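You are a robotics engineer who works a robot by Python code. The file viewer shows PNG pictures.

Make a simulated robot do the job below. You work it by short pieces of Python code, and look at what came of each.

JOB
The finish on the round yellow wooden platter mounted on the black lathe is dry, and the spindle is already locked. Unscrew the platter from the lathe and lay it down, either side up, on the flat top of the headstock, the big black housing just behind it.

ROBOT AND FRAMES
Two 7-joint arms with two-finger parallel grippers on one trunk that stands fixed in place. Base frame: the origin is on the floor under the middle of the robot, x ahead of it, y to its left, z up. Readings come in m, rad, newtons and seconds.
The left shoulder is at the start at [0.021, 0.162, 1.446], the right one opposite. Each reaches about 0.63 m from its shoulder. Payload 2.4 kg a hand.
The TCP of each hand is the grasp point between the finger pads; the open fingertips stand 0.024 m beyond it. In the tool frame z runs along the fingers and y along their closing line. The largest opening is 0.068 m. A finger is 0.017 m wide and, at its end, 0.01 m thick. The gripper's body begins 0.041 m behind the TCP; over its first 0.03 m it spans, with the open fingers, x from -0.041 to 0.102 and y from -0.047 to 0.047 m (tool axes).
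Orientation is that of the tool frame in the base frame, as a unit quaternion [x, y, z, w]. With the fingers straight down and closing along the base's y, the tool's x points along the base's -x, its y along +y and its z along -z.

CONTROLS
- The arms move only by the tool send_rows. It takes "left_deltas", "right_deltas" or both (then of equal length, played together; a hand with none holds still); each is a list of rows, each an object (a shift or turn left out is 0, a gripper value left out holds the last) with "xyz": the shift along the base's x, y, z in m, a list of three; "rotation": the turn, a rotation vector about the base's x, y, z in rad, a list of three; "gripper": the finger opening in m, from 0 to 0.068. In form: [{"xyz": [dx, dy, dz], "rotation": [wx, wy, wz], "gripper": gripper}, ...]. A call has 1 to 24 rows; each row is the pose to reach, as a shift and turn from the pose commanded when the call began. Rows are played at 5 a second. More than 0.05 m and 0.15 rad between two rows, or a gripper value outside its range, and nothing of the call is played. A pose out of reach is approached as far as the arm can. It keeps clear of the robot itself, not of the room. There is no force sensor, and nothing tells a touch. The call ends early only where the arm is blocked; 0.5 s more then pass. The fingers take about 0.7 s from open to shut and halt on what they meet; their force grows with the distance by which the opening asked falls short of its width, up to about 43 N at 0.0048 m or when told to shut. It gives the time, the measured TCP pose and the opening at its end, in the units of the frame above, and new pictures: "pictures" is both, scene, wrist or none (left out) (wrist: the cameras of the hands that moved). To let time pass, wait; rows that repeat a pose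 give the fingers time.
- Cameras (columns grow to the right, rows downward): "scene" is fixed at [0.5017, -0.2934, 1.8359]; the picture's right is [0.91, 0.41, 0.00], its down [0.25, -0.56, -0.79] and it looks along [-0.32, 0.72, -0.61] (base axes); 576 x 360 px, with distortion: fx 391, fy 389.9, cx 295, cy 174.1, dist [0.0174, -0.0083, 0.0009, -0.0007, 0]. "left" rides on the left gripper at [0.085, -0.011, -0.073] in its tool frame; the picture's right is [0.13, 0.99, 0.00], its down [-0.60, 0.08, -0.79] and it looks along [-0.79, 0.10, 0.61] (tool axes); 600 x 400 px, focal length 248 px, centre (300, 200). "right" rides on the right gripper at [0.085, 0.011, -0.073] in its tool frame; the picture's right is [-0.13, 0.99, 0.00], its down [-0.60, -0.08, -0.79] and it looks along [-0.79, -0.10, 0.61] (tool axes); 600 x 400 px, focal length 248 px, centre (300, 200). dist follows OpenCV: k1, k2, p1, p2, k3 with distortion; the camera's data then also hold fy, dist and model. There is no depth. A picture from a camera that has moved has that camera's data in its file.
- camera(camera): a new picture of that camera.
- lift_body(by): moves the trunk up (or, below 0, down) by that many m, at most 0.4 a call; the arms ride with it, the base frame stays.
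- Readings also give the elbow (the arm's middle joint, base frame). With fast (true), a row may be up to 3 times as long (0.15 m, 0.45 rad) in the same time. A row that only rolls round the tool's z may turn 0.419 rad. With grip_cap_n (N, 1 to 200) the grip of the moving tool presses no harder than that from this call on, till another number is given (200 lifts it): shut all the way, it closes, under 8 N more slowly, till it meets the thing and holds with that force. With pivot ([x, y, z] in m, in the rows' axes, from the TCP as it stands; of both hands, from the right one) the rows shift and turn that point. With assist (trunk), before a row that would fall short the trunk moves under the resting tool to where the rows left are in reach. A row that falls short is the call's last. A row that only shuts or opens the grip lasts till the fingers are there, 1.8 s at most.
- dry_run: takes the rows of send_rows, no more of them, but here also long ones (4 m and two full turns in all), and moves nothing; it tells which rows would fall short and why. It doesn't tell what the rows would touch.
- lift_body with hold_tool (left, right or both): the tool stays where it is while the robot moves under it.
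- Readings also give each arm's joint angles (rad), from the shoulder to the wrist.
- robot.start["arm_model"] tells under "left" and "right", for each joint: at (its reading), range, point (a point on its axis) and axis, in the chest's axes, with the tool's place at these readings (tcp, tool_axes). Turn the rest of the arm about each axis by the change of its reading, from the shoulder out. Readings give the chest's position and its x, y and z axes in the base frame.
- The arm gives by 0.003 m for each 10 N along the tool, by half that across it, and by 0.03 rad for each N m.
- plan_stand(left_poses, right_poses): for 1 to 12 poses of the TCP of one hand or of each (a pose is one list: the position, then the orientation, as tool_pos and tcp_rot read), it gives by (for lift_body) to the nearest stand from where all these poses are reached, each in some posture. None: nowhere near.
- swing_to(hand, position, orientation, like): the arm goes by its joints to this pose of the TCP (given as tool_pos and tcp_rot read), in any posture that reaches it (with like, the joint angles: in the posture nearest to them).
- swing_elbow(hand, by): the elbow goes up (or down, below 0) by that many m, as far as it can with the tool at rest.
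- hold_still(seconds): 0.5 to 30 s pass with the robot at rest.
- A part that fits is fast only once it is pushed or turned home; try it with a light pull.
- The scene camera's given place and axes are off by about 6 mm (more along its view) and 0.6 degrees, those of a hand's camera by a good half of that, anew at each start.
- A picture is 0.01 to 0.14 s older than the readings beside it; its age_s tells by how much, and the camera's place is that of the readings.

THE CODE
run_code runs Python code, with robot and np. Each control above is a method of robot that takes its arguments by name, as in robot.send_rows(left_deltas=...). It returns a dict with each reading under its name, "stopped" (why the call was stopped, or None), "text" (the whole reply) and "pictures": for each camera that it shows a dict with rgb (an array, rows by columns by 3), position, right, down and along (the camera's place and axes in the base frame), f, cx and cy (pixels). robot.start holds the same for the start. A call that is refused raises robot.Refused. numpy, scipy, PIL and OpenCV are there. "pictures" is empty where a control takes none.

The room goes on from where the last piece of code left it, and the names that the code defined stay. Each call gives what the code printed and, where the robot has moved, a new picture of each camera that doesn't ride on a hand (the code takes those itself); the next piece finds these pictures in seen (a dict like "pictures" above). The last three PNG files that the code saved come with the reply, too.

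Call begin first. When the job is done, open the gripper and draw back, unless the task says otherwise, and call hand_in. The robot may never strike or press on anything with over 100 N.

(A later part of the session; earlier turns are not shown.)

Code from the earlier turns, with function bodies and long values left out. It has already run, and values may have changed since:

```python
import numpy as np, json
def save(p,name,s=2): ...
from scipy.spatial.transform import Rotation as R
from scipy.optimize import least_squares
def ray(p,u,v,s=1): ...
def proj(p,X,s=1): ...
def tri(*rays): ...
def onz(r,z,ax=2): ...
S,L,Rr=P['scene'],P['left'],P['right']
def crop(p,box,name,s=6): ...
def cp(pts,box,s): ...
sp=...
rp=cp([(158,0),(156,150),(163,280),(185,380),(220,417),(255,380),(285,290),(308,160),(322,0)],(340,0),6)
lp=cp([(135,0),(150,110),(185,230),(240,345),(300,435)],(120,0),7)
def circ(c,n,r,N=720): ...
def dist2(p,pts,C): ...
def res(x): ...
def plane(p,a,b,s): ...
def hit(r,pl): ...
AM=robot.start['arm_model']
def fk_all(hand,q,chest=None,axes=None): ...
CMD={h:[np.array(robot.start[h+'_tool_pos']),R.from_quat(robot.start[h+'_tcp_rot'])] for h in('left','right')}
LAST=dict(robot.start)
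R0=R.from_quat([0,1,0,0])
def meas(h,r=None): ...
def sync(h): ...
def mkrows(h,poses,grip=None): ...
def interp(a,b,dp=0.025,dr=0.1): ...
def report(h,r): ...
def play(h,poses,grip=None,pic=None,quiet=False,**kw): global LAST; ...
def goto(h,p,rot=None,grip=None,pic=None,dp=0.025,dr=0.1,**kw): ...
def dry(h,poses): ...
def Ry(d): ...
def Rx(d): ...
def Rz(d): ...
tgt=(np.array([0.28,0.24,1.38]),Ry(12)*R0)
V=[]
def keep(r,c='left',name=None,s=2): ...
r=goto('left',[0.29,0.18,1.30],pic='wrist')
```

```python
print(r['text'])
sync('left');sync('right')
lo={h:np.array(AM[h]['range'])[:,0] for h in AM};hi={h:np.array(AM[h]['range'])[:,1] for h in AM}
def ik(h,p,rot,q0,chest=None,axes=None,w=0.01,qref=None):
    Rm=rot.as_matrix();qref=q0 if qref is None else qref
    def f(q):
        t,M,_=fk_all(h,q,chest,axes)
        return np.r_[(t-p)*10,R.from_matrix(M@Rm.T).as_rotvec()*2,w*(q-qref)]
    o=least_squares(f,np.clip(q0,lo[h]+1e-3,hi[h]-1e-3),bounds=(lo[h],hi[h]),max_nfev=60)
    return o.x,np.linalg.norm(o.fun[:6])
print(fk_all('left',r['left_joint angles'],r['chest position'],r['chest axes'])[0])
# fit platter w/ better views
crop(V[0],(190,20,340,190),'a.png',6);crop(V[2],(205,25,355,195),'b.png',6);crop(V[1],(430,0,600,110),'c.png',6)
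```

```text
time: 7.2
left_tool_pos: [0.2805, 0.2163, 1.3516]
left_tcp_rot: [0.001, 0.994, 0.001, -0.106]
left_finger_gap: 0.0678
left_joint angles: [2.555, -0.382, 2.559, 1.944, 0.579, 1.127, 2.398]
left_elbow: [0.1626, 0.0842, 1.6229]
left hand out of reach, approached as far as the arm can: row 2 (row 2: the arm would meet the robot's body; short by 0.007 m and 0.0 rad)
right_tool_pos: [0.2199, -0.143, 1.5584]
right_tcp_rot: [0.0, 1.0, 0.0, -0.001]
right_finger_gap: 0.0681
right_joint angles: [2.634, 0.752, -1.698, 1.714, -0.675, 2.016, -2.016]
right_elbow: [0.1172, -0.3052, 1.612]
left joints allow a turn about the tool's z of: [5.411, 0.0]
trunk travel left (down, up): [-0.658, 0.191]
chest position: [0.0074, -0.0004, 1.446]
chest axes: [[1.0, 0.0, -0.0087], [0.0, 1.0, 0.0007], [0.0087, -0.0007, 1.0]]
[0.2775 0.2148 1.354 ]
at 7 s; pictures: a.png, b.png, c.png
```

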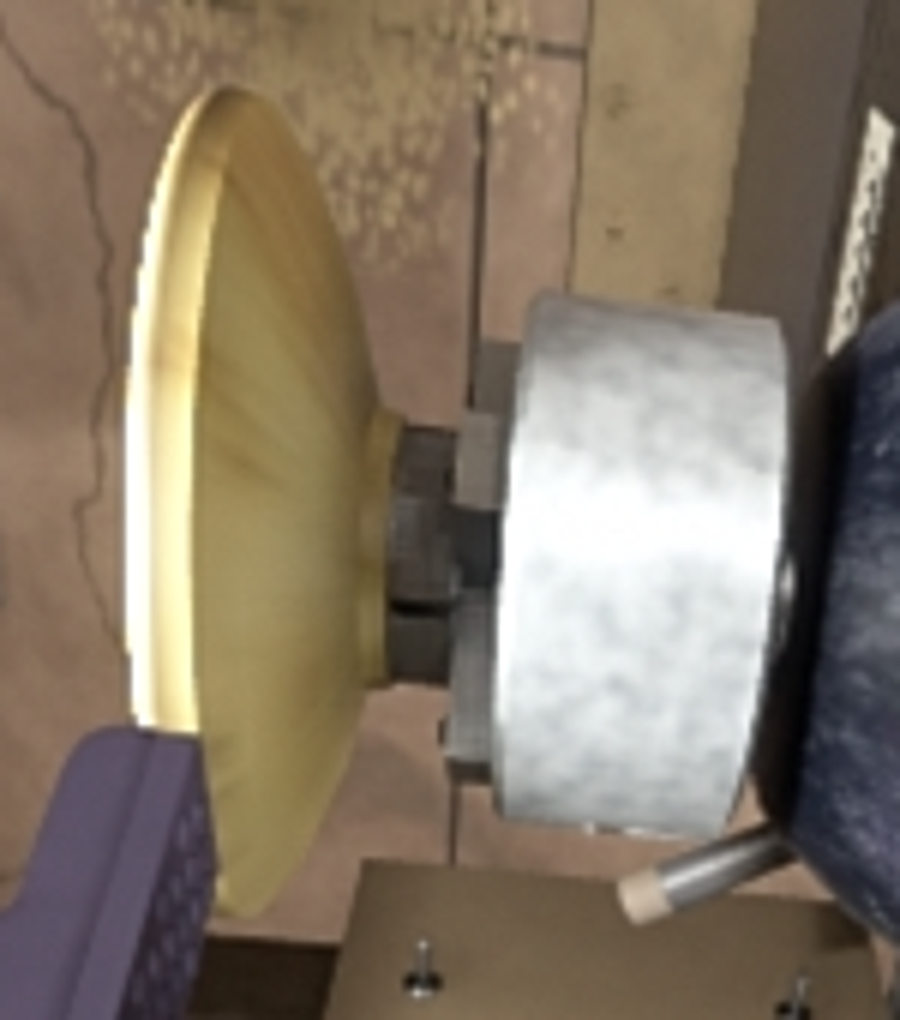

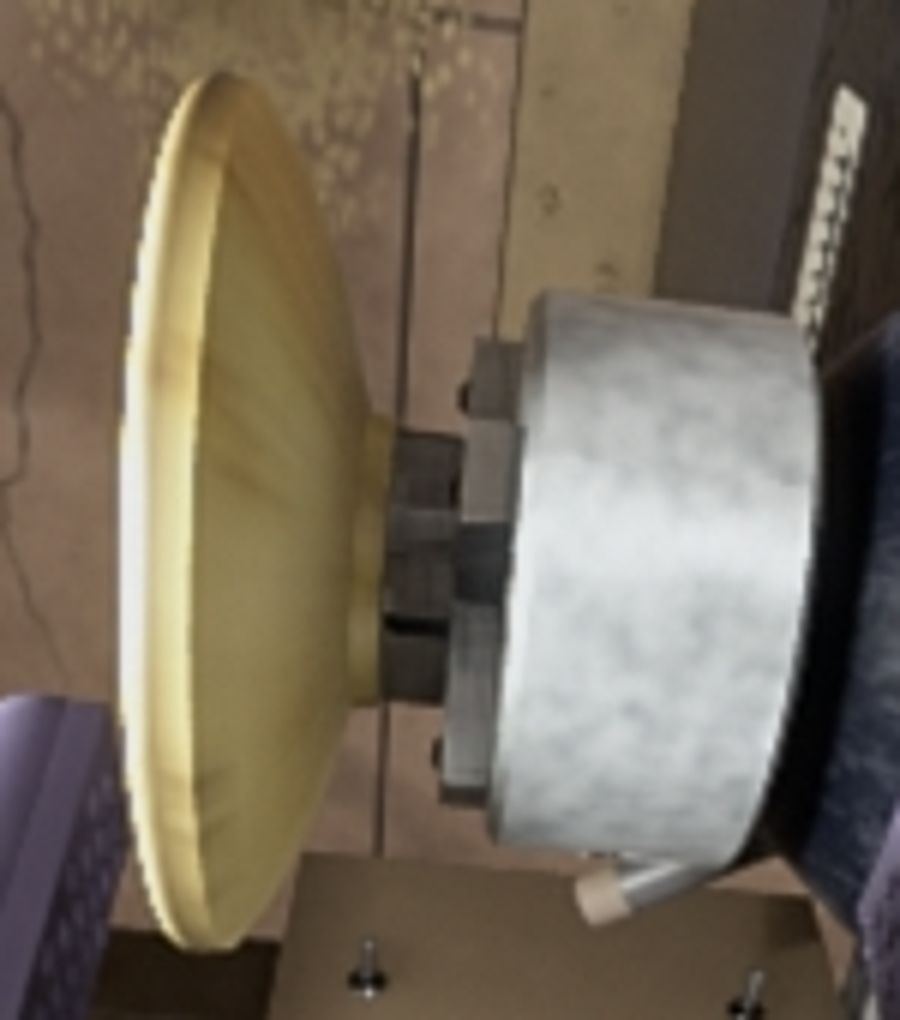

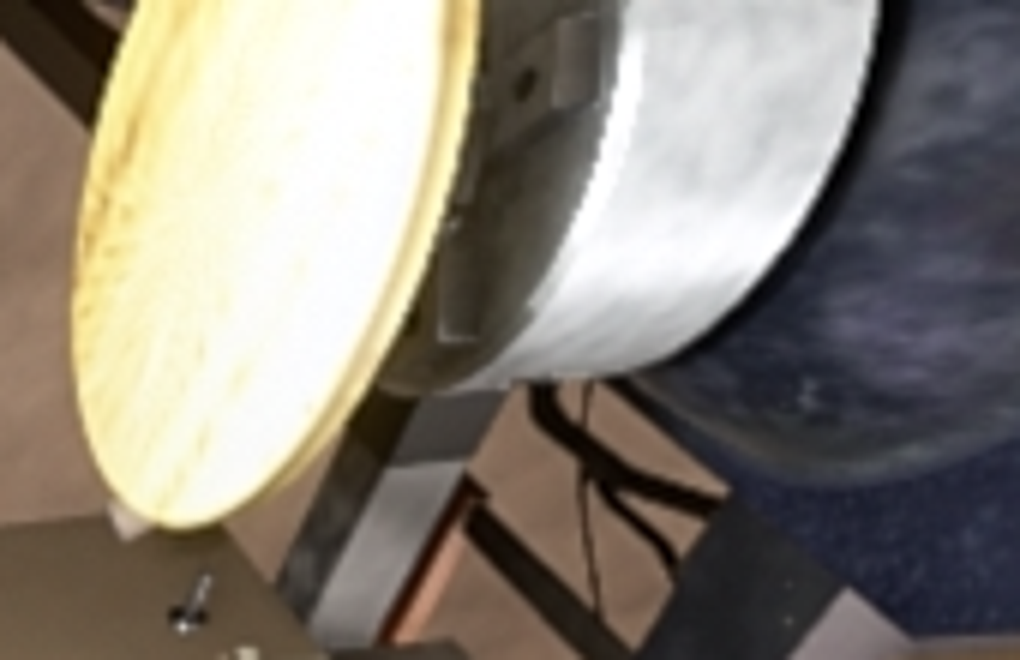

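```python
v0=cp([(215,88),(180,130),(150,205),(131,330),(125,480),(127,620),(134,720)],(190,20),6)
v2=cp([(205,75),(170,120),(143,220),(126,360),(118,520),(119,680),(130,820),(155,915),(180,946)],(205,25),6)
v1=cp([(138,0),(95,130),(75,250),(75,370),(100,470),(140,520),(180,529),(240,503),(300,430),(360,320),(415,170),(445,0)],(430,0),6)
def res(x):
    C=circ(x[:3],np.array([x[4],-1,x[5]]),x[3])
    return np.r_[dist2(S,sp,C),dist2(Rr,rp,C),dist2(L,lp,C),dist2(V[0],v0,C),dist2(V[2],v2,C),dist2(V[1],v1,C)]
o=least_squares(res,[0.35,0.155,1.1,0.1,0,0]);print(o.x,o.fun)
def res(x):
    C=circ(x[:3],np.array([x[4],-1,x[5]]),x[3])
    return np.r_[dist2(L,lp,C),dist2(V[0],v0,C),dist2(V[2],v2,C)]
o=least_squares(res,[0.35,0.155,1.1,0.1,0,0]);print(o.x,o.fun)
C0=np.array([0.35,0.16,1.1])
def gp(phi,rad=0.09,flip=False,y=None):
    Q=Ry(-phi); p=C0+Q.apply([0,0,rad])
    if y is not None:p[1]=y
    return p,Q*(Rz(180)*R0 if flip else R0)
rng=np.random.default_rng(0)
ch=np.array(LAST['chest position'])
for h in [0,0.1]:
  for flip in [False,True]:
    sols=[]
    for k in range(25):
        q,e=ik('left',*gp(10,flip=flip),rng.uniform(lo['left'],hi['left']),ch+[0,0,h],w=0.001)
        if e<0.01:sols.append(q)
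    print('h',h,'flip',flip)
    for q in sorted(sols,key=lambda q:q[0]):print(np.round(q,2),np.round(fk_all('left',q,ch+[0,0,h])[2][3],2))
```

```text
[ 0.3501  0.1532  1.0972  0.1018 -0.0193 -0.0276] [1.5764 1.4703 2.1842 2.779  2.498  2.3134 1.3862 0.2801 0.2909 0.3686
 0.3044 0.1746 0.2337 0.786  2.2397 0.9096 0.1977 0.6196 2.5016 0.313
 2.9385 4.2767 4.6951 4.4368 0.6911 0.7182 1.0824 0.6173 1.1976 5.2859
 1.5911 0.8239 1.3248 0.8774 0.7216 0.7404 3.2613 0.7226 2.3385 2.5321
 2.2589 1.9382 1.6119 0.4594 0.9049 0.4697 0.201  0.589  1.4762 2.7021
 3.345  2.3859 0.804  0.8872 0.7743 0.3441 0.3418]
[ 0.3575  0.1478  1.1011  0.0924 -0.0042 -0.0055] [0.6221 0.577  0.7726 0.1895 0.8634 0.9085 0.7283 0.2481 0.0887 0.5267
 0.6371 0.5341 0.6816 0.0203 0.5774 0.4669 0.2554 0.1517 0.0783 0.7777
 0.3754]
h 0 flip False
[ 0.4   0.44 -0.35  1.97  0.53 -1.98  0.52] [0.13 0.25 1.25]
[ 0.4   0.45 -0.36  1.97  0.54 -1.98  0.52] [0.13 0.25 1.25]
[ 0.57  0.69 -0.66  1.97  0.8  -1.79  0.77] [0.14 0.3  1.29]
[ 0.66  0.77 -0.79  1.97  0.87 -1.71  0.85] [0.15 0.31 1.31]
[ 0.73  0.81 -0.89  1.97  0.92 -1.66  0.89] [0.15 0.32 1.32]
[ 0.77  0.83 -0.95  1.97 -2.2   1.62 -2.23] [0.15 0.32 1.33]
[ 0.98  0.9  -1.22  1.97 -2.1   1.49 -2.14] [0.17 0.33 1.36]
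[ 1.06  0.92 -1.33  1.97  1.07 -1.44  1.03] [0.17 0.33 1.37]
[ 1.27  0.93 -1.59  1.97 -2.    1.32 -2.05] [0.18 0.34 1.4 ]
h 0 flip True
[-1.15  2.5   0.58  1.97 -1.73  0.72  1.3 ] [0.21 0.29 1.51]
[-1.13  2.52  0.56  1.97 -1.72  0.7   1.31] [0.22 0.29 1.51]
[-1.1   2.57  0.5   1.97 -1.7   0.64  1.32] [0.22 0.28 1.52]
[-1.1   2.57  0.5   1.97 -1.7   0.64  1.32] [0.22 0.28 1.52]
[ 0.39 -0.39  0.32  1.97 -0.48 -2.01  2.67] [0.13 0.08 1.25]
[ 0.39 -0.39  0.32  1.97 -0.48 -2.01  2.67] [0.13 0.08 1.25]
[ 0.39 -0.4   0.32  1.97  2.65  2.   -0.48] [0.13 0.07 1.25]
[ 0.46  0.55 -0.47  1.97 -2.49  1.91  0.63] [0.13 0.27 1.27]
[ 1.13  0.93 -1.41  1.97 -2.05  1.4   1.05] [0.17 0.34 1.38]
[ 1.22  0.93 -1.52  1.97 -2.02  1.35  1.08] [0.18 0.34 1.39]
[ 1.48  0.92 -1.86  1.97 -1.94  1.19  1.15] [0.19 0.33 1.42]
[ 1.68  0.86 -2.11  1.97 -1.87  1.05  1.2 ] [0.2  0.33 1.45]
[ 1.79  0.81 -2.26  1.97  1.31 -0.96 -1.91] [0.2  0.32 1.47]
h 0.1 flip False
[ 0.18 -0.12  0.12  1.7  -0.12 -1.68 -0.14] [0.09 0.13 1.32]
[ 0.18 -0.15  0.15  1.7  -0.15 -1.67 -0.17] [0.09 0.13 1.32]
[ 0.18  0.18 -0.17  1.7   0.17 -1.67  0.19] [0.09 0.2  1.32]
[ 0.21 -0.28  0.28  1.7   2.86  1.64  2.84] [0.09 0.1  1.32]
[ 0.24 -0.36  0.38  1.7   2.78  1.61  2.75] [0.1  0.08 1.33]
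[ 0.26  0.41 -0.43  1.7   0.41 -1.59  0.44] [0.1  0.25 1.34]
[ 0.28  0.46 -0.49  1.7   0.45 -1.57  0.49] [0.1  0.25 1.34]
[ 1.28  0.76 -2.    1.7   1.03 -0.92  1.2 ] [0.2  0.31 1.48]
[ 1.5   0.65 -2.34  1.7  -2.03  0.73 -1.8 ] [0.22 0.29 1.51]
[ 1.5   0.65 -2.34  1.7  -2.03  0.72 -1.8 ] [0.22 0.29 1.51]
[ 1.51  0.64 -2.35  1.7   1.12 -0.72  1.34] [0.22 0.29 1.51]
[ 1.55  0.61 -2.41  1.7   1.13 -0.68  1.38] [0.23 0.28 1.52]
[ 1.59  0.57 -2.49  1.7   1.14 -0.62  1.42] [0.23 0.28 1.53]
[ 1.63  0.52 -2.57  1.7  -1.98  0.56 -1.68] [0.24 0.27 1.54]
h 0.1 flip True
[ 0.19 -0.2   0.2   1.7  -0.2  -1.66  2.92] [0.09 0.12 1.32]
[ 0.25 -0.4   0.41  1.7  -0.39 -1.6   2.71] [0.1  0.08 1.33]
[ 0.25 -0.4   0.42  1.7   2.74  1.6  -0.44] [0.1  0.08 1.33]
[ 0.44  0.64 -0.79  1.7  -2.5   1.44  0.7 ] [0.12 0.29 1.37]
[ 0.57  0.72 -1.    1.7  -2.41  1.35  0.81] [0.14 0.3  1.39]
[ 0.58  0.73 -1.01  1.7   0.74 -1.35 -2.33] [0.14 0.3  1.39]
[ 0.59  0.73 -1.03  1.7  -2.4   1.34  0.83] [0.14 0.3  1.39]
[ 0.68  0.77 -1.16  1.7  -2.35  1.29  0.88] [0.15 0.31 1.41]
[ 0.92  0.81 -1.49  1.7   0.9  -1.15 -2.13] [0.17 0.31 1.43]
[ 0.98  0.81 -1.58  1.7   0.92 -1.11 -2.1 ] [0.17 0.31 1.44]
[ 1.01  0.81 -1.62  1.7  -2.21  1.09  1.06] [0.18 0.31 1.45]
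[ 1.04  0.81 -1.66  1.7  -2.2   1.08  1.07] [0.18 0.31 1.45]
[ 1.11  0.8  -1.76  1.7  -2.17  1.03  1.11] [0.18 0.31 1.46]
[ 1.3   0.76 -2.03  1.7  -2.1   0.9   1.21] [0.2  0.31 1.48]
[ 1.31  0.75 -2.05  1.7   1.04 -0.89 -1.92] [0.2  0.31 1.49]
[ 1.36  0.73 -2.11  1.7  -2.08  0.86  1.24] [0.21 0.3  1.49]
[ 1.39  0.72 -2.15  1.7  -2.07  0.83  1.26] [0.21 0.3  1.5 ]
at 7 s; pictures: none, as the robot has not moved
```

```python
print('lamp switch',tri(ray(Rr,146,126,2),ray(V[1],541,202,2)))
print('lamp joint',tri(ray(Rr,303,222,2),ray(V[1],607,275,2)))
for y in (0.35,0.45,0.55):print('ctrl box corner',onz(ray(S,862,627,3),y,1),onz(ray(S,685,580,3),y,1))
def segd(P_,a,b):
    ab=b-a;t=np.clip((P_-a)@ab/(ab@ab),0,1);return np.linalg.norm(P_-(a+np.outer(t,ab)),axis=1)
def boxd(P_,l,u):
    return np.linalg.norm(np.maximum(np.maximum(np.array(l)-P_,P_-np.array(u)),0),axis=1)
A_=np.array
OBS={'lampU':lambda P_:segd(P_,A_([0.337,-0.16,1.368]),A_([0.5056,0.302,1.6165]))-0.02,
'lampE':lambda P_:np.linalg.norm(P_-[0.5056,0.302,1.6165],axis=1)-0.04,
'lampL':lambda P_:segd(P_,A_([0.577,0.4985,1.25]),A_([0.5056,0.302,1.6165]))-0.02,
'lampH':lambda P_:segd(P_,A_([0.29,-0.19,1.37]),A_([0.30,-0.08,1.29]))-0.07,
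'rail':lambda P_:np.minimum(segd(P_,A_([0.262,0.405,1.30]),A_([0.26,0.75,1.30])),segd(P_,A_([0.262,0.405,1.30]),A_([0.262,0.405,1.15])))-0.012,
'head':lambda P_:boxd(P_,[0.24,0.36,0],[0.47,0.85,1.24]),
'ctrl':lambda P_:boxd(P_,[0.0,0.35,0.8],[0.24,0.6,1.17]),
'platter':lambda P_:boxd(P_,[0.26,0.145,1.0],[0.45,0.36,1.195])}
def spheres(h,q,chest):
    t,M,J=fk_all(h,q,chest);out=[]
    for a,b,r_ in[(J[1],J[3],0.06),(J[3],J[5],0.055),(J[5],t-0.07*M[:,2],0.05)]:
        for s in np.linspace(0,1,6):out.append(np.r_[a+(b-a)*s,r_])
    for v,r_ in[([0,0.04,0.01],0.015),([0,-0.04,0.01],0.015),([0,0.04,-0.03],0.025),([0,-0.04,-0.03],0.025),([0.09,0,-0.075],0.035),([-0.03,0,-0.06],0.035)]:
        out.append(np.r_[t+M@v,r_])
    return np.array(out)
def clear(h,q,chest,skip=()):
    s=spheres(h,q,chest);d={k:float(np.min(f(s[:,:3])-s[:,3])) for k,f in OBS.items() if k not in skip};k=min(d,key=d.get);return k,round(d[k],3)
ch1=ch+[0,0,0.1]
qa=np.array([2.475,0.094,1.609,0.874,0.757,2.005,1.998])
way=[qa,np.array([1.6,0.7,1.0,1.0,0.6,0.8,1.4]),np.array([0.8,0.9,0.3,1.3,0.4,-0.5,0.8]),np.array([0.5,0.6,-0.2,1.9,0.4,-1.3,0.5])]
for a,b in zip(way[:-1],way[1:]):
    for s in np.linspace(0,1,6):
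        q=a+(b-a)*s;t,M,J=fk_all('left',q,ch1);print(np.round(q,2),np.round(t,2),np.round(M[:,2],2),np.round(J[3],2),clear('left',q,ch1))
```

```text
lamp switch (array([ 0.266 , -0.1798,  1.3996]), [0.0008, 0.0008])
lamp joint (array([ 0.3323, -0.1542,  1.3782]), [0.0006, 0.0006])
ctrl box corner [0.1932 0.35   1.1739] [0.0219 0.35   1.1655]
ctrl box corner [0.1453 0.45   1.071 ] [-0.0526  0.45    1.0613]
ctrl box corner [0.0973 0.55   0.9682] [-0.1272  0.55    0.9571]
[2.48 0.09 1.61 0.87 0.76 2.   2.  ] [0.27 0.38 1.68] [ 0.01  0.   -1.  ] [0.17 0.21 1.73] ('lampE', 0.177)
[2.3  0.22 1.49 0.9  0.73 1.76 1.88] [0.25 0.46 1.63] [-0.15  0.2  -0.97] [0.19 0.24 1.7 ] ('lampE', 0.195)
[2.12 0.34 1.37 0.92 0.69 1.52 1.76] [0.21 0.53 1.6 ] [-0.37  0.39 -0.84] [0.2  0.26 1.66] ('lampE', 0.195)
[1.95 0.46 1.24 0.95 0.66 1.28 1.64] [0.15 0.58 1.6 ] [-0.59  0.54 -0.6 ] [0.21 0.29 1.63] ('lampE', 0.196)
[1.78 0.58 1.12 0.97 0.63 1.04 1.52] [0.11 0.62 1.63] [-0.73  0.64 -0.26] [0.2  0.31 1.59] ('lampE', 0.203)
[1.6 0.7 1.  1.  0.6 0.8 1.4] [0.08 0.64 1.68] [-0.73  0.67  0.13] [0.19 0.33 1.56] ('rail', 0.212)
[1.6 0.7 1.  1.  0.6 0.8 1.4] [0.08 0.64 1.68] [-0.73  0.67  0.13] [0.19 0.33 1.56] ('rail', 0.212)
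[1.44 0.74 0.86 1.06 0.56 0.54 1.28] [0.12 0.64 1.74] [-0.52  0.7   0.5 ] [0.19 0.34 1.54] ('rail', 0.19)
[1.28 0.78 0.72 1.12 0.52 0.28 1.16] [0.19 0.62 1.77] [-0.18  0.67  0.72] [0.18 0.34 1.52] ('rail', 0.171)
[1.12 0.82 0.58 1.18 0.48 0.02 1.04] [0.27 0.6  1.77] [0.22 0.62 0.75] [0.17 0.34 1.5 ] ('rail', 0.156)
[ 0.96  0.86  0.44  1.24  0.44 -0.24  0.92] [0.36 0.57 1.73] [0.58 0.57 0.58] [0.16 0.35 1.48] ('rail', 0.145)
[ 0.8  0.9  0.3  1.3  0.4 -0.5  0.8] [0.41 0.54 1.65] [0.8  0.54 0.27] [0.14 0.35 1.46] ('lampL', 0.113)
[ 0.8  0.9  0.3  1.3  0.4 -0.5  0.8] [0.41 0.54 1.65] [0.8  0.54 0.27] [0.14 0.35 1.46] ('lampL', 0.113)
[ 0.74  0.84  0.2   1.42  0.4  -0.66  0.74] [0.45 0.49 1.6 ] [0.89 0.44 0.1 ] [0.15 0.34 1.45] ('lampL', 0.067)
[ 0.68  0.78  0.1   1.54  0.4  -0.82  0.68] [0.48 0.42 1.55] [ 0.94  0.33 -0.08] [0.15 0.33 1.43] ('lampL', 0.025)
[ 0.62  0.72 -0.    1.66  0.4  -0.98  0.62] [0.49 0.36 1.5 ] [ 0.94  0.23 -0.25] [0.15 0.32 1.41] ('lampL', -0.0)
[ 0.56  0.66 -0.1   1.78  0.4  -1.14  0.56] [0.48 0.29 1.45] [ 0.9   0.12 -0.42] [0.14 0.3  1.4 ] ('lampL', 0.045)
[ 0.5  0.6 -0.2  1.9  0.4 -1.3  0.5] [0.46 0.23 1.4 ] [ 0.82  0.03 -0.57] [0.14 0.29 1.38] ('lampU', 0.058)
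at 7 s; pictures: none, as the robot has not moved
```

```python
print('shelf foot',onz(ray(S,620,550,3),0),'wall',onz(ray(S,1300,455,3),0))
from scipy.optimize import minimize
qs=np.array(LAST['left_joint angles'])
qg,e=ik('left',np.array([0.28,0.27,1.33]),Ry(-25)*R0,np.array([0.4,0.5,-0.3,1.8,0.4,-1.6,0.5]),ch1);print(qg,e,clear('left',qg,ch1),fk_all('left',qg,ch1)[2][3])
def cost_q(q):
    s=spheres('left',q,ch1);out=[]
    for k,f in OBS.items(): out.append(max(0,0.10-np.min(f(s[:,:3])-s[:,3])))
    out.append(max(0,0.12-np.min(s[12:,0])));out.append(max(0,np.max(s[:,1])-0.7))
    out.append(max(0,0.2-s[5,1])*0.3)
    return np.array(out)
N=7
init=np.array([qa+(way[1]-qa)*.5,way[1],(way[1]+way[2])/2,way[2],[0.6,0.9,0.2,1.3,0.7,-1.4,0.7],[0.5,0.7,0,1.6,0.6,-1.7,0.6]])
def f(x):
    W=np.vstack([qa,x.reshape(-1,7),qg]);o=[np.diff(W,axis=0).ravel()*0.05]
    for a,b in zip(W[:-1],W[1:]):
        o.append(cost_q(b)*3);o.append(cost_q((a+b)/2)*3)
    return np.concatenate(o)
o=least_squares(f,init.ravel(),bounds=(np.tile(lo['left']+.05,6),np.tile(hi['left']-.05,6)),max_nfev=25)
W=np.vstack([qa,o.x.reshape(-1,7),qg])
for a,b in zip(W[:-1],W[1:]):
    for s in (0.5,1):
        q=a+(b-a)*s;t,M,J=fk_all('left',q,ch1);print(np.round(q,2),np.round(t,2),np.round(M[:,2],2),np.round(J[3],2),clear('left',q,ch1))
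```

```text
shelf foot [-1.0199  1.5015 -0.    ] wall [0.4554 2.6153 0.    ]
[-0.0964  0.6519  0.2998  2.3426  0.7314 -1.8085  0.2654] 9.760081250403184e-05 ('rail', 0.073) [0.028  0.3105 1.3592]
[2.27 0.19 1.47 0.92 0.78 1.66 1.87] [0.26 0.47 1.63] [-0.11  0.3  -0.95] [0.2  0.23 1.69] ('lampE', 0.186)
[2.06 0.29 1.34 0.96 0.81 1.32 1.75] [0.24 0.55 1.61] [-0.28  0.58 -0.76] [0.22 0.25 1.65] ('lampE', 0.178)
[1.85 0.39 1.21 1.01 0.83 0.98 1.62] [0.2  0.61 1.62] [-0.42  0.8  -0.43] [0.22 0.27 1.61] ('lampE', 0.173)
[1.65 0.48 1.07 1.05 0.86 0.64 1.49] [0.19 0.64 1.66] [-0.41  0.91  0.  ] [0.22 0.29 1.57] ('lampE', 0.182)
[1.44 0.57 0.95 1.1  0.88 0.3  1.36] [0.21 0.65 1.71] [-0.21  0.89  0.4 ] [0.21 0.31 1.54] ('rail', 0.189)
[ 1.24  0.66  0.82  1.15  0.9  -0.04  1.23] [0.27 0.63 1.73] [0.16 0.77 0.62] [0.2  0.32 1.5 ] ('rail', 0.159)
[ 1.03  0.74  0.71  1.21  0.91 -0.38  1.1 ] [0.34 0.59 1.71] [0.58 0.58 0.57] [0.17 0.33 1.48] ('rail', 0.139)
[ 0.82  0.81  0.6   1.27  0.93 -0.71  0.97] [0.4  0.55 1.64] [0.89 0.38 0.26] [0.15 0.34 1.46] ('lampE', 0.122)
[ 0.6   0.88  0.51  1.35  0.93 -1.02  0.83] [0.41 0.51 1.54] [ 0.96  0.21 -0.2 ] [0.12 0.35 1.44] ('lampL', 0.123)
[ 0.38  0.94  0.42  1.44  0.94 -1.34  0.7 ] [0.39 0.47 1.43] [ 0.75  0.1  -0.65] [0.09 0.36 1.43] ('lampL', 0.1)
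[ 0.36  0.79  0.29  1.7   0.96 -1.45  0.57] [0.4  0.36 1.4 ] [ 0.7  -0.12 -0.71] [0.1  0.33 1.4 ] ('lampL', 0.099)
[ 0.33  0.65  0.16  1.96  0.99 -1.57  0.43] [0.39 0.25 1.39] [ 0.6  -0.32 -0.73] [0.11 0.31 1.38] ('lampU', 0.106)
[ 0.12  0.65  0.23  2.15  0.86 -1.69  0.35] [0.33 0.26 1.35] [ 0.52 -0.17 -0.84] [0.07 0.31 1.36] ('rail', 0.099)
[-0.1   0.65  0.3   2.34  0.73 -1.81  0.27] [0.28 0.27 1.33] [ 0.42  0.   -0.91] [0.03 0.31 1.36] ('rail', 0.073)
at 7 s; pictures: none, as the robot has not moved
```

```python
def play(h,poses,grip=None,pic=None,quiet=False,**kw):
    global LAST,OK
    OK=True
    for i in range(0,len(poses),24):
        ch=poses[i:i+24]
        a={h+'_deltas':mkrows(h,ch,grip)}
        if pic and i+24>=len(poses):a['pictures']=pic
        r=robot.send_rows(**a,**kw);LAST=r
        CMD[h]=[np.array(ch[-1][0]),ch[-1][1]]
        if r['stopped'] or 'out of reach' in r['text']:
            OK=False;print('SHORT/STOP',r['text']);report(h,r);sync(h);return r
    if not quiet:report(h,r)
    return r
def st(h='left'): print('q',LAST[h+'_joint angles'],'elbow',LAST[h+'_elbow'],'chest',LAST['chest position'])
LAST=robot.lift_body(by=0.1);print(LAST['text']);sync('left');sync('right')
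r=goto('left',[0.27,0.42,1.62],R0,pic='wrist');st();keep(r)
```

```text
time: 9.0
left_tool_pos: [0.2818, 0.2179, 1.4523]
left_tcp_rot: [0.001, 0.994, 0.001, -0.106]
left_finger_gap: 0.0678
left_joint angles: [2.548, -0.382, 2.548, 1.934, 0.578, 1.14, 2.395]
left_elbow: [0.1657, 0.0876, 1.719]
right_tool_pos: [0.221, -0.1456, 1.6599]
right_tcp_rot: [0.0, 1.0, 0.0, -0.001]
right_finger_gap: 0.0681
right_joint angles: [2.651, 0.749, -1.728, 1.698, -0.67, 2.018, -2.039]
right_elbow: [0.1131, -0.3026, 1.7134]
trunk travel left (down, up): [-0.758, 0.091]
chest position: [0.0058, -0.0016, 1.5439]
chest axes: [[1.0, 0.0, -0.0045], [0.0, 1.0, 0.0007], [0.0045, -0.0007, 1.0]]
t=12.2 left pos [0.2668 0.4205 1.6175] err mm [-3.2  0.5 -2.5] rot err [-0.002 -0.002 -0.002] gap 0.0678 stop None
q [2.623, 0.215, 2.033, 1.035, 0.377, 1.669, 2.094] elbow [0.1454, 0.2311, 1.7361] chest [0.0062, 0.0028, 1.5462]
view 3 [0.1827 0.4102 1.6892]
at 12 s; pictures: scene, left.png
```

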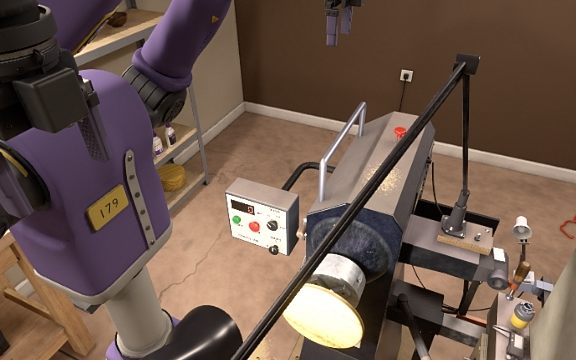

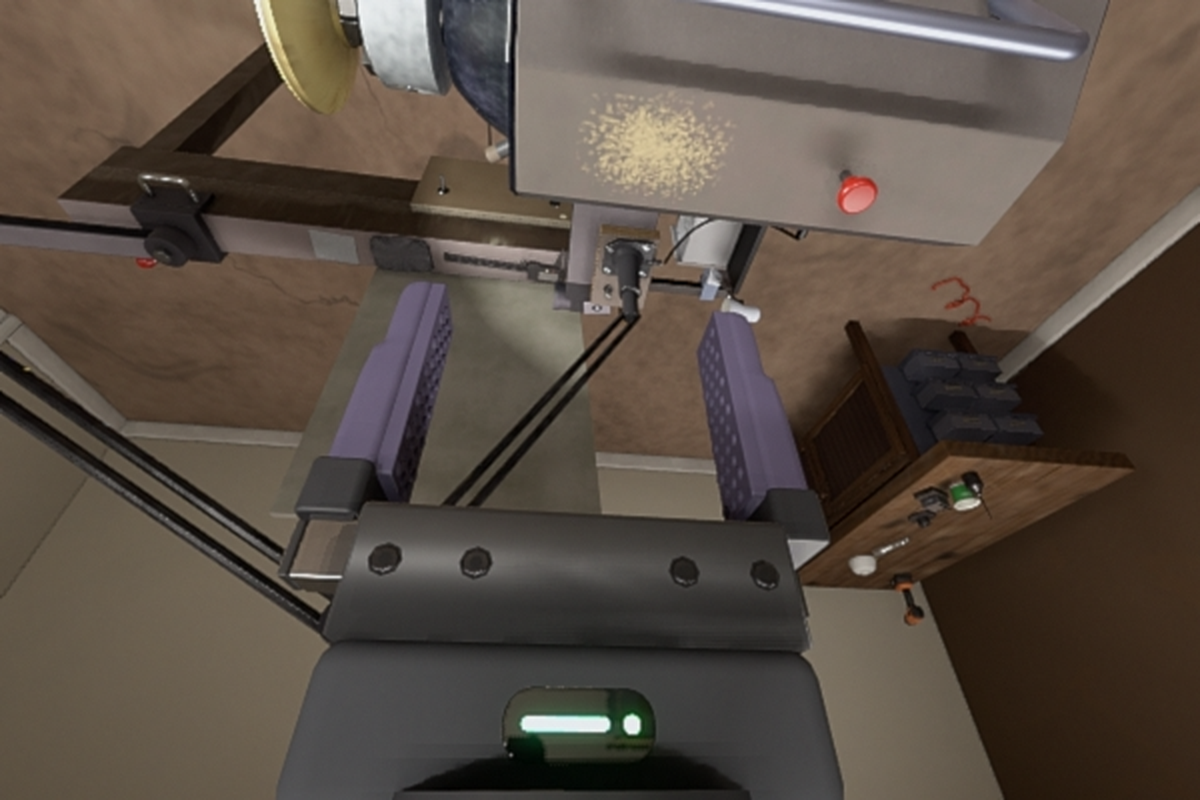

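```python
def swingq(q,h='left'):
    global LAST
    t,M,J=fk_all(h,q,LAST['chest position'],LAST['chest axes'])
    LAST=robot.swing_to(hand=h,position=[float(v) for v in t],orientation=[float(v) for v in R.from_matrix(M).as_quat()],like=[float(v) for v in q])
    sync(h);d=np.abs(np.array(LAST[h+'_joint angles'])-q).max()
    print('t',LAST['time'],'q',LAST[h+'_joint angles'],'dev',round(d,2),'pos',LAST[h+'_tool_pos'],LAST['stopped']);return d
for q in W[1:5]:
    if swingq(q)>0.3:break
```

```text
t 13.7 q [2.084, 0.284, 1.356, 0.981, 0.777, 1.311, 1.74] dev 0.03 pos [0.2353, 0.5499, 1.6073] None
t 15.8 q [2.197, 0.391, 1.761, 1.087, -0.82, 0.611, 2.41] dev 1.68 pos [0.1909, 0.6441, 1.6629] None
at 16 s; pictures: scene
```

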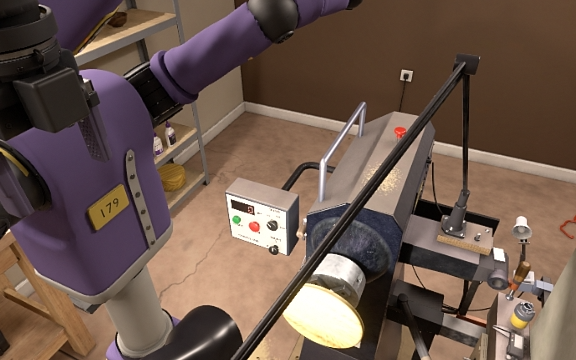

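```python
print(LAST['text'])
LAST=robot.swing_elbow(hand='left',by=-0.09);print(LAST['text']);sync('left')
```

```text
time: 15.8
left_tool_pos: [0.1909, 0.6441, 1.6629]
left_tcp_rot: [0.154, 0.691, 0.564, -0.425]
left_finger_gap: 0.0678
left_joint angles: [2.197, 0.391, 1.761, 1.087, -0.82, 0.611, 2.41]
left_elbow: [0.197, 0.2764, 1.6674]
right_tool_pos: [0.2207, -0.1408, 1.6616]
right_tcp_rot: [0.0, 1.0, -0.001, -0.001]
right_finger_gap: 0.0681
right_joint angles: [2.649, 0.75, -1.728, 1.705, -0.672, 2.014, -2.037]
right_elbow: [0.1146, -0.3042, 1.7136]
trunk travel left (down, up): [-0.758, 0.091]
chest position: [0.0054, 0.0026, 1.5456]
chest axes: [[1.0, 0.0, -0.0043], [0.0, 1.0, -0.0013], [0.0043, 0.0013, 1.0]]
time: 17.6
left_tool_pos: [0.1907, 0.6456, 1.6631]
left_tcp_rot: [0.154, 0.691, 0.564, -0.425]
left_finger_gap: 0.0678
left_joint angles: [1.676, 0.459, 1.105, 1.087, 0.812, 0.607, 1.489]
left_elbow: [0.2248, 0.2888, 1.5807]
right_tool_pos: [0.2206, -0.1406, 1.6616]
right_tcp_rot: [0.0, 1.0, -0.001, -0.001]
right_finger_gap: 0.0681
right_joint angles: [2.649, 0.754, -1.728, 1.712, -0.672, 2.011, -2.037]
right_elbow: [0.1135, -0.3069, 1.7151]
trunk travel left (down, up): [-0.758, 0.091]
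chest position: [0.0072, 0.0028, 1.5459]
chest axes: [[1.0, 0.0, -0.0043], [0.0, 1.0, -0.0015], [0.0043, 0.0015, 1.0]]
at 18 s; pictures: scene
```

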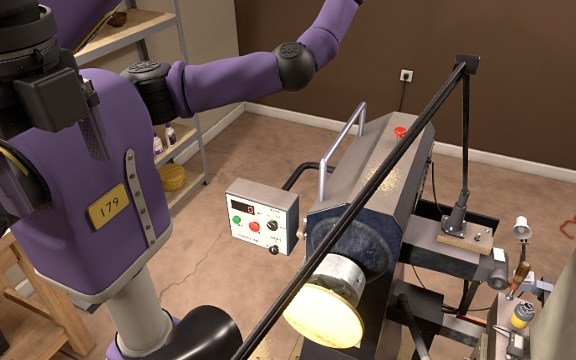

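```python
q=np.array([0.95,1.0,0.6,1.15,0.93,-0.6,1.0])
t,M,J=fk_all('left',q,ch1);print(t,M[:,2],J[3],clear('left',q,ch1))
if clear('left',q,ch1)[1]>0.13: swingq(q);print(LAST['text'])
```

```text
[0.3221 0.6106 1.7066] [0.7477 0.5289 0.4016] [0.1292 0.3685 1.4953] ('rail', 0.167)
t 20.0 q [1.977, 0.511, 1.487, 1.182, 0.087, -1.129, -0.077] dev 1.08 pos [0.3208, 0.6143, 1.708] None
time: 20.0
left_tool_pos: [0.3208, 0.6143, 1.708]
left_tcp_rot: [-0.497, 0.224, -0.424, 0.723]
left_finger_gap: 0.0678
left_joint angles: [1.977, 0.511, 1.487, 1.182, 0.087, -1.129, -0.077]
left_elbow: [0.2012, 0.3028, 1.6283]
right_tool_pos: [0.2207, -0.1406, 1.6615]
right_tcp_rot: [0.0, 1.0, -0.001, -0.001]
right_finger_gap: 0.0681
right_joint angles: [2.648, 0.756, -1.728, 1.716, -0.674, 2.007, -2.035]
right_elbow: [0.1154, -0.3099, 1.7165]
trunk travel left (down, up): [-0.758, 0.091]
chest position: [0.0052, 0.0023, 1.5483]
chest axes: [[1.0, 0.0, -0.0042], [0.0, 1.0, -0.0015], [0.0042, 0.0015, 1.0]]
at 20 s; pictures: scene
```

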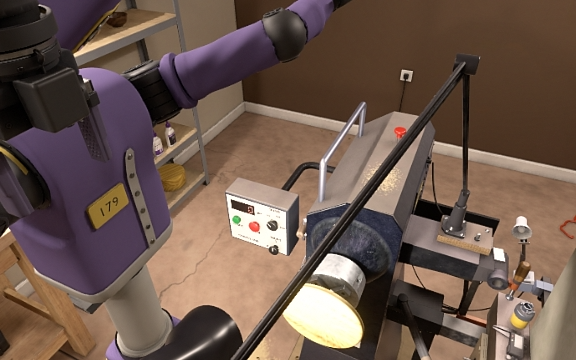

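```python
LAST=robot.swing_elbow(hand='left',by=-0.15);sync('left');st()
def pose_of(q):
    t,M,J=fk_all('left',q,LAST['chest position'],LAST['chest axes']);return t,R.from_matrix(M)
def simpath(poses,q=None,h='left',skip=()):
    q=np.array(LAST[h+'_joint angles']) if q is None else q;worst=('',9)
    for p,rot in poses:
        q,e=ik(h,p,rot,q,LAST['chest position'],LAST['chest axes'])
        c=clear(h,q,np.array(LAST['chest position']),skip)
        if c[1]<worst[1]:worst=c
        if e>0.02:print('ik err',e,p)
    print('end q',np.round(q,2),'worst',worst);return q
t1=(np.array([0.36,0.47,1.45]),Ry(-40)*R0)
path=interp(CMD['left'],t1);simpath(path);dry('left',path[:24]);print(len(path))
```

```text
q [1.082, 0.887, 0.721, 1.182, 0.82, -0.73, 0.866] elbow [0.152, 0.3602, 1.5003] chest [0.0043, 0.0039, 1.5462]
end q [ 0.44  1.09  0.33  1.39  1.11 -1.53 -0.31] worst ('rail', 0.103)
every row is in reach
22
at 22 s; pictures: scene
```

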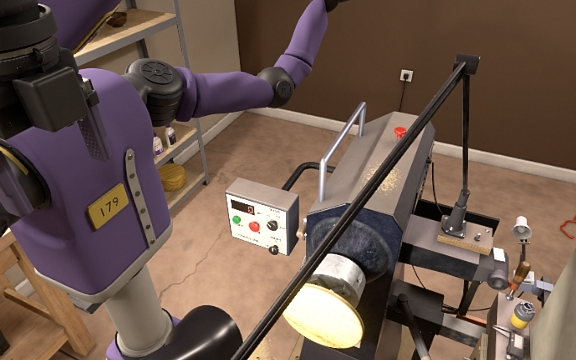

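```python
r=play('left',path,pic='wrist');st();keep(r)
```

```text
t=26.5 left pos [0.3615 0.4726 1.4499] err mm [ 1.5  2.6 -0.1] rot err [-0.002  0.    -0.005] gap 0.0678 stop None
q [0.382, 1.108, 0.372, 1.417, 1.14, -1.522, -0.307] elbow [0.0776, 0.3817, 1.4642] chest [0.0053, 0.0031, 1.5453]
view 4 [0.2476 0.46   1.4499]
at 27 s; pictures: scene, left.png
```

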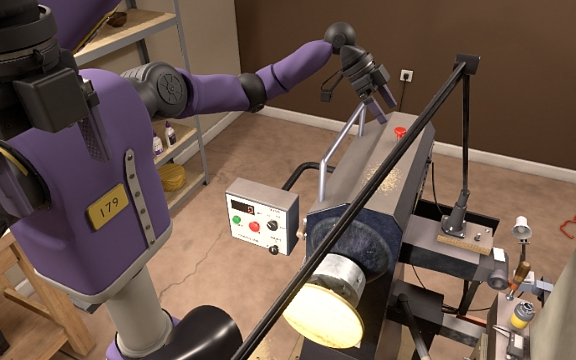

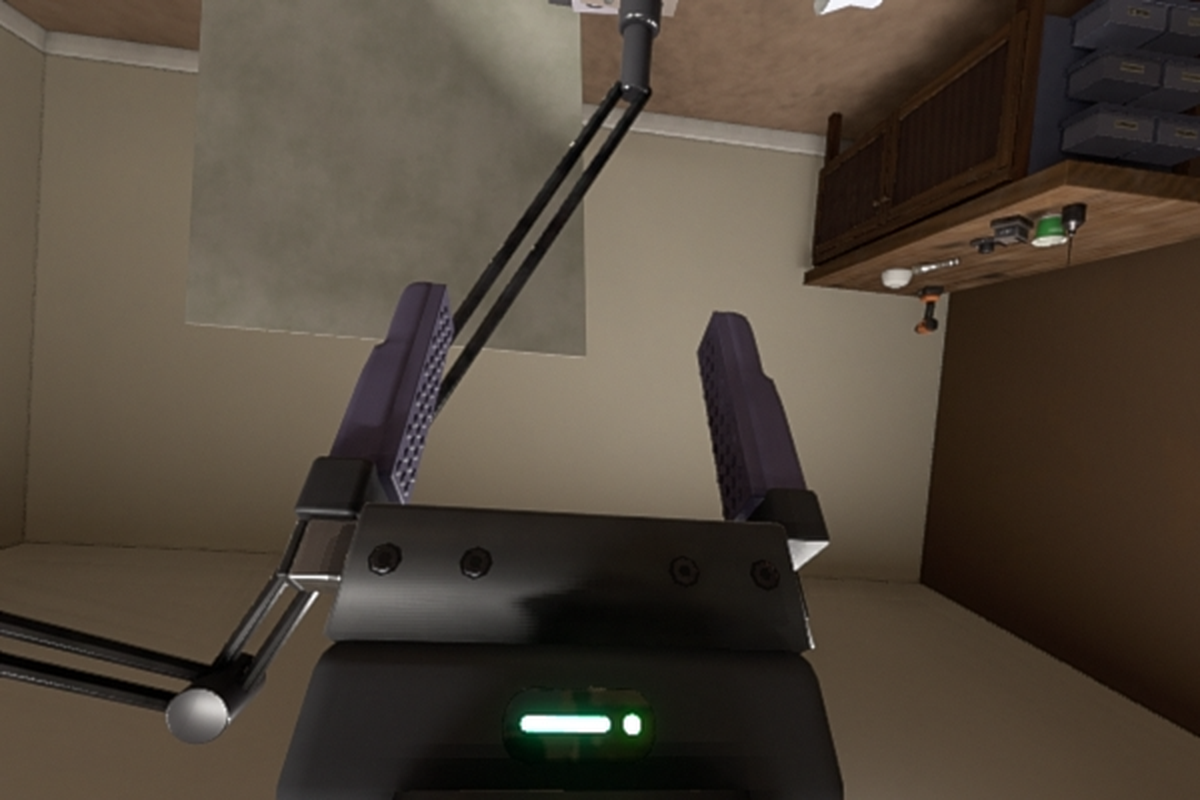

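```python
for k,t in enumerate([(np.array([0.31,0.40,1.38]),Ry(5)*R0),(np.array([0.31,0.24,1.32]),Ry(5)*R0),(np.array([0.33,0.165,1.27]),Ry(0)*R0)]):
    path=interp(CMD['left'],t);simpath(path)
    r=play('left',path,pic='wrist');st();keep(r,name=f'v{k}.png')
    if not OK:break
```

```text
end q [ 0.74  1.12 -0.36  1.4   1.15 -2.01 -0.01] worst ('rail', 0.056)
t=28.5 left pos [0.3105 0.3988 1.3815] err mm [ 0.5 -1.2  1.5] rot err [-0.002 -0.005  0.002] gap 0.0678 stop None
q [0.754, 1.189, -0.421, 1.445, 1.239, -1.967, 0.037] elbow [0.1049, 0.3809, 1.4877] chest [0.0048, 0.0012, 1.5439]
view 5 [0.2313 0.3898 1.4608]
end q [ 0.64  0.89 -0.55  1.84  1.15 -1.96  0.6 ] worst ('rail', 0.043)
t=31.0 left pos [0.3123 0.2395 1.3194] err mm [ 2.3 -0.5 -0.6] rot err [-0.002 -0.001  0.   ] gap 0.0678 stop None
q [0.768, 1.007, -0.766, 1.873, 1.267, -1.824, 0.677] elbow [0.1323, 0.3536, 1.4545] chest [0.0057, 0.0003, 1.543]
view 6 [0.2344 0.2291 1.3992]
end q [ 0.75  0.75 -0.9   1.8   1.02 -1.72  0.8 ] worst ('platter', 0.048)
t=32.6 left pos [0.3321 0.1647 1.2702] err mm [ 2.1 -0.3  0.2] rot err [0. 0. 0.] gap 0.0678 stop None
q [0.744, 0.749, -0.901, 1.817, 1.016, -1.728, 0.819] elbow [0.1605, 0.3111, 1.4151] chest [0.0056, -0.0001, 1.543]
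view 7 [0.2462 0.1547 1.3429]
at 33 s; pictures: scene, v0.png, v1.png, v2.png
```

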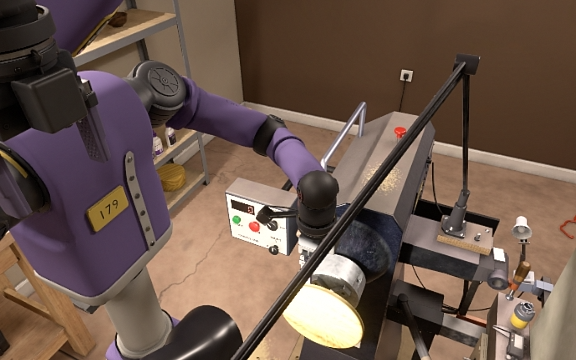

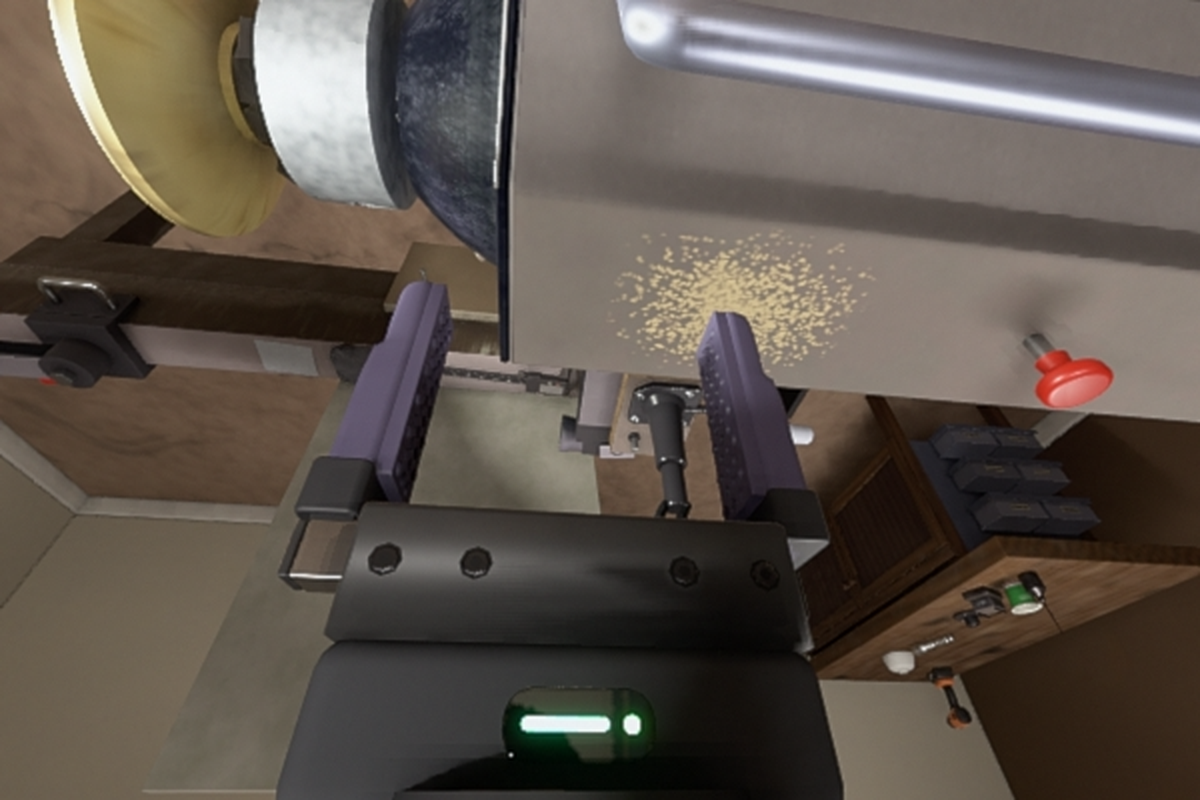

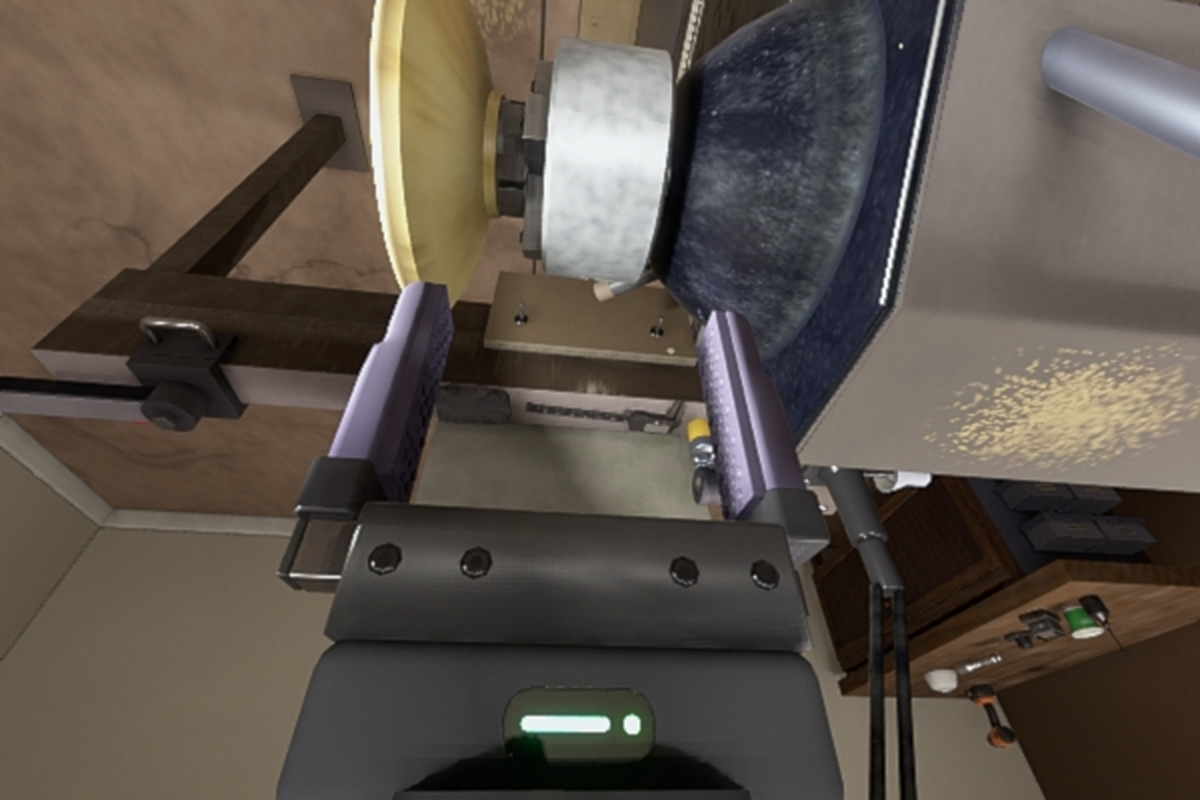

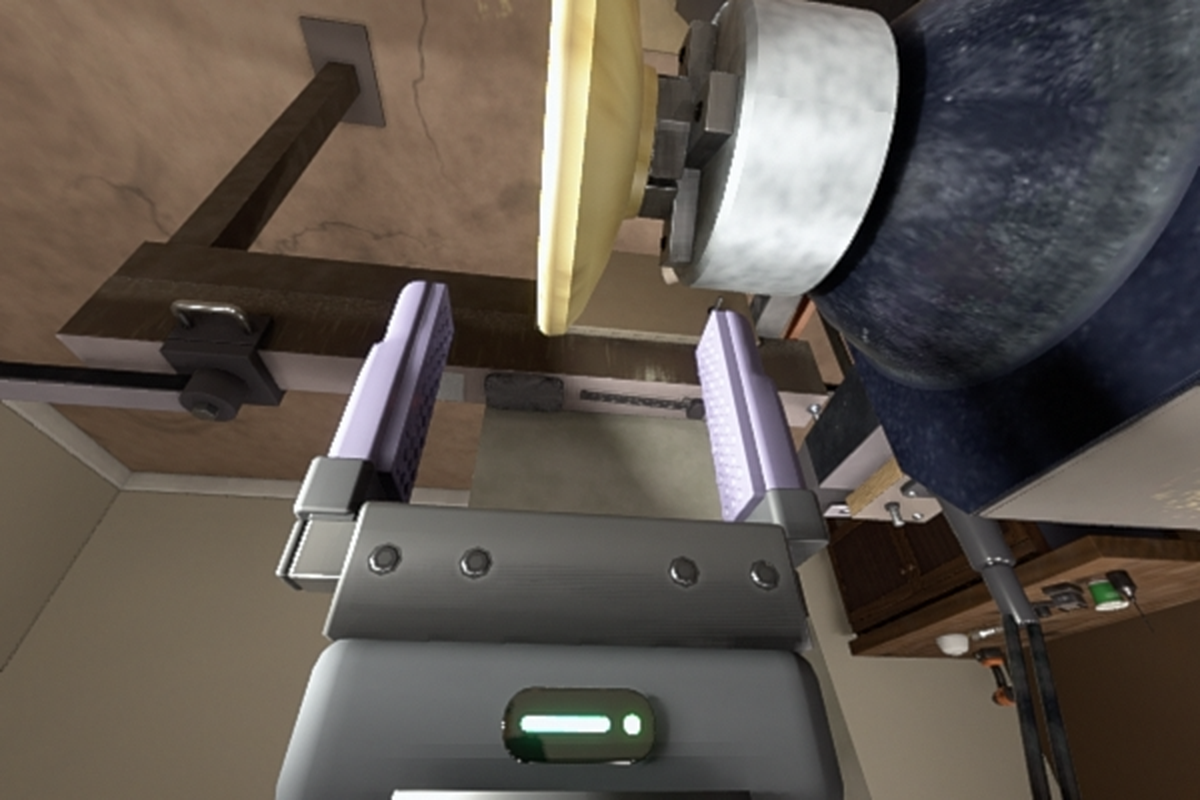

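```python
C0=np.array([0.357,0.155,1.10])
def vp(phi,rad,tilt,y):
    p=C0+Ry(-phi).apply([0,0,rad]);p[1]=y;return p,Ry(-tilt)*R0
for k,t in enumerate([vp(25,0.17,-5,0.11),vp(50,0.17,15,0.15),vp(65,0.16,35,0.18)]):
    path=interp(CMD['left'],t);simpath(path);d=dry('left',path)
    if 'every row' not in d['text']:break
    r=play('left',path,pic='wrist');st();keep(r,name=f'v{k}.png')
    if not OK:break
```

```text
end q [ 0.69  0.63 -0.97  1.9   0.99 -1.81  1.01] worst ('platter', 0.033)
every row is in reach
t=33.8 left pos [0.2877 0.1095 1.2575] err mm [ 2.5 -0.5  3.4] rot err [-0.    -0.001 -0.002] gap 0.0678 stop None
q [0.686, 0.627, -0.969, 1.925, 0.993, -1.819, 1.028] elbow [0.16, 0.286, 1.3947] chest [0.0059, 0.0, 1.5439]
view 8 [0.2076 0.099  1.3363]
end q [ 0.31  0.97 -1.06  2.28  0.46 -1.41  1.18] worst ('platter', 0.008)
every row is in reach
t=35.1 left pos [0.2269 0.1483 1.2081] err mm [ 0.1 -1.7 -1.2] rot err [ 0.    -0.007  0.   ] gap 0.0678 stop None
q [0.305, 0.956, -1.065, 2.297, 0.445, -1.431, 1.19] elbow [0.0804, 0.3417, 1.3996] chest [0.0033, 0.0008, 1.5446]
view 9 [0.1259 0.1379 1.258 ]
end q [ 0.01  1.05 -1.12  2.17 -0.23 -1.04  1.47] worst ('platter', 0.021)
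every row is in reach
t=36.3 left pos [0.2128 0.1795 1.1706] err mm [ 0.8 -0.5  3. ] rot err [ 0.001  0.002 -0.002] gap 0.0678 stop None
q [-0.009, 1.058, -1.115, 2.196, -0.243, -1.058, 1.466] elbow [0.0296, 0.3597, 1.4092] chest [0.0032, 0.0008, 1.5446]
view 10 [0.1016 0.1693 1.1802]
at 36 s; pictures: scene, v0.png, v1.png, v2.png
```

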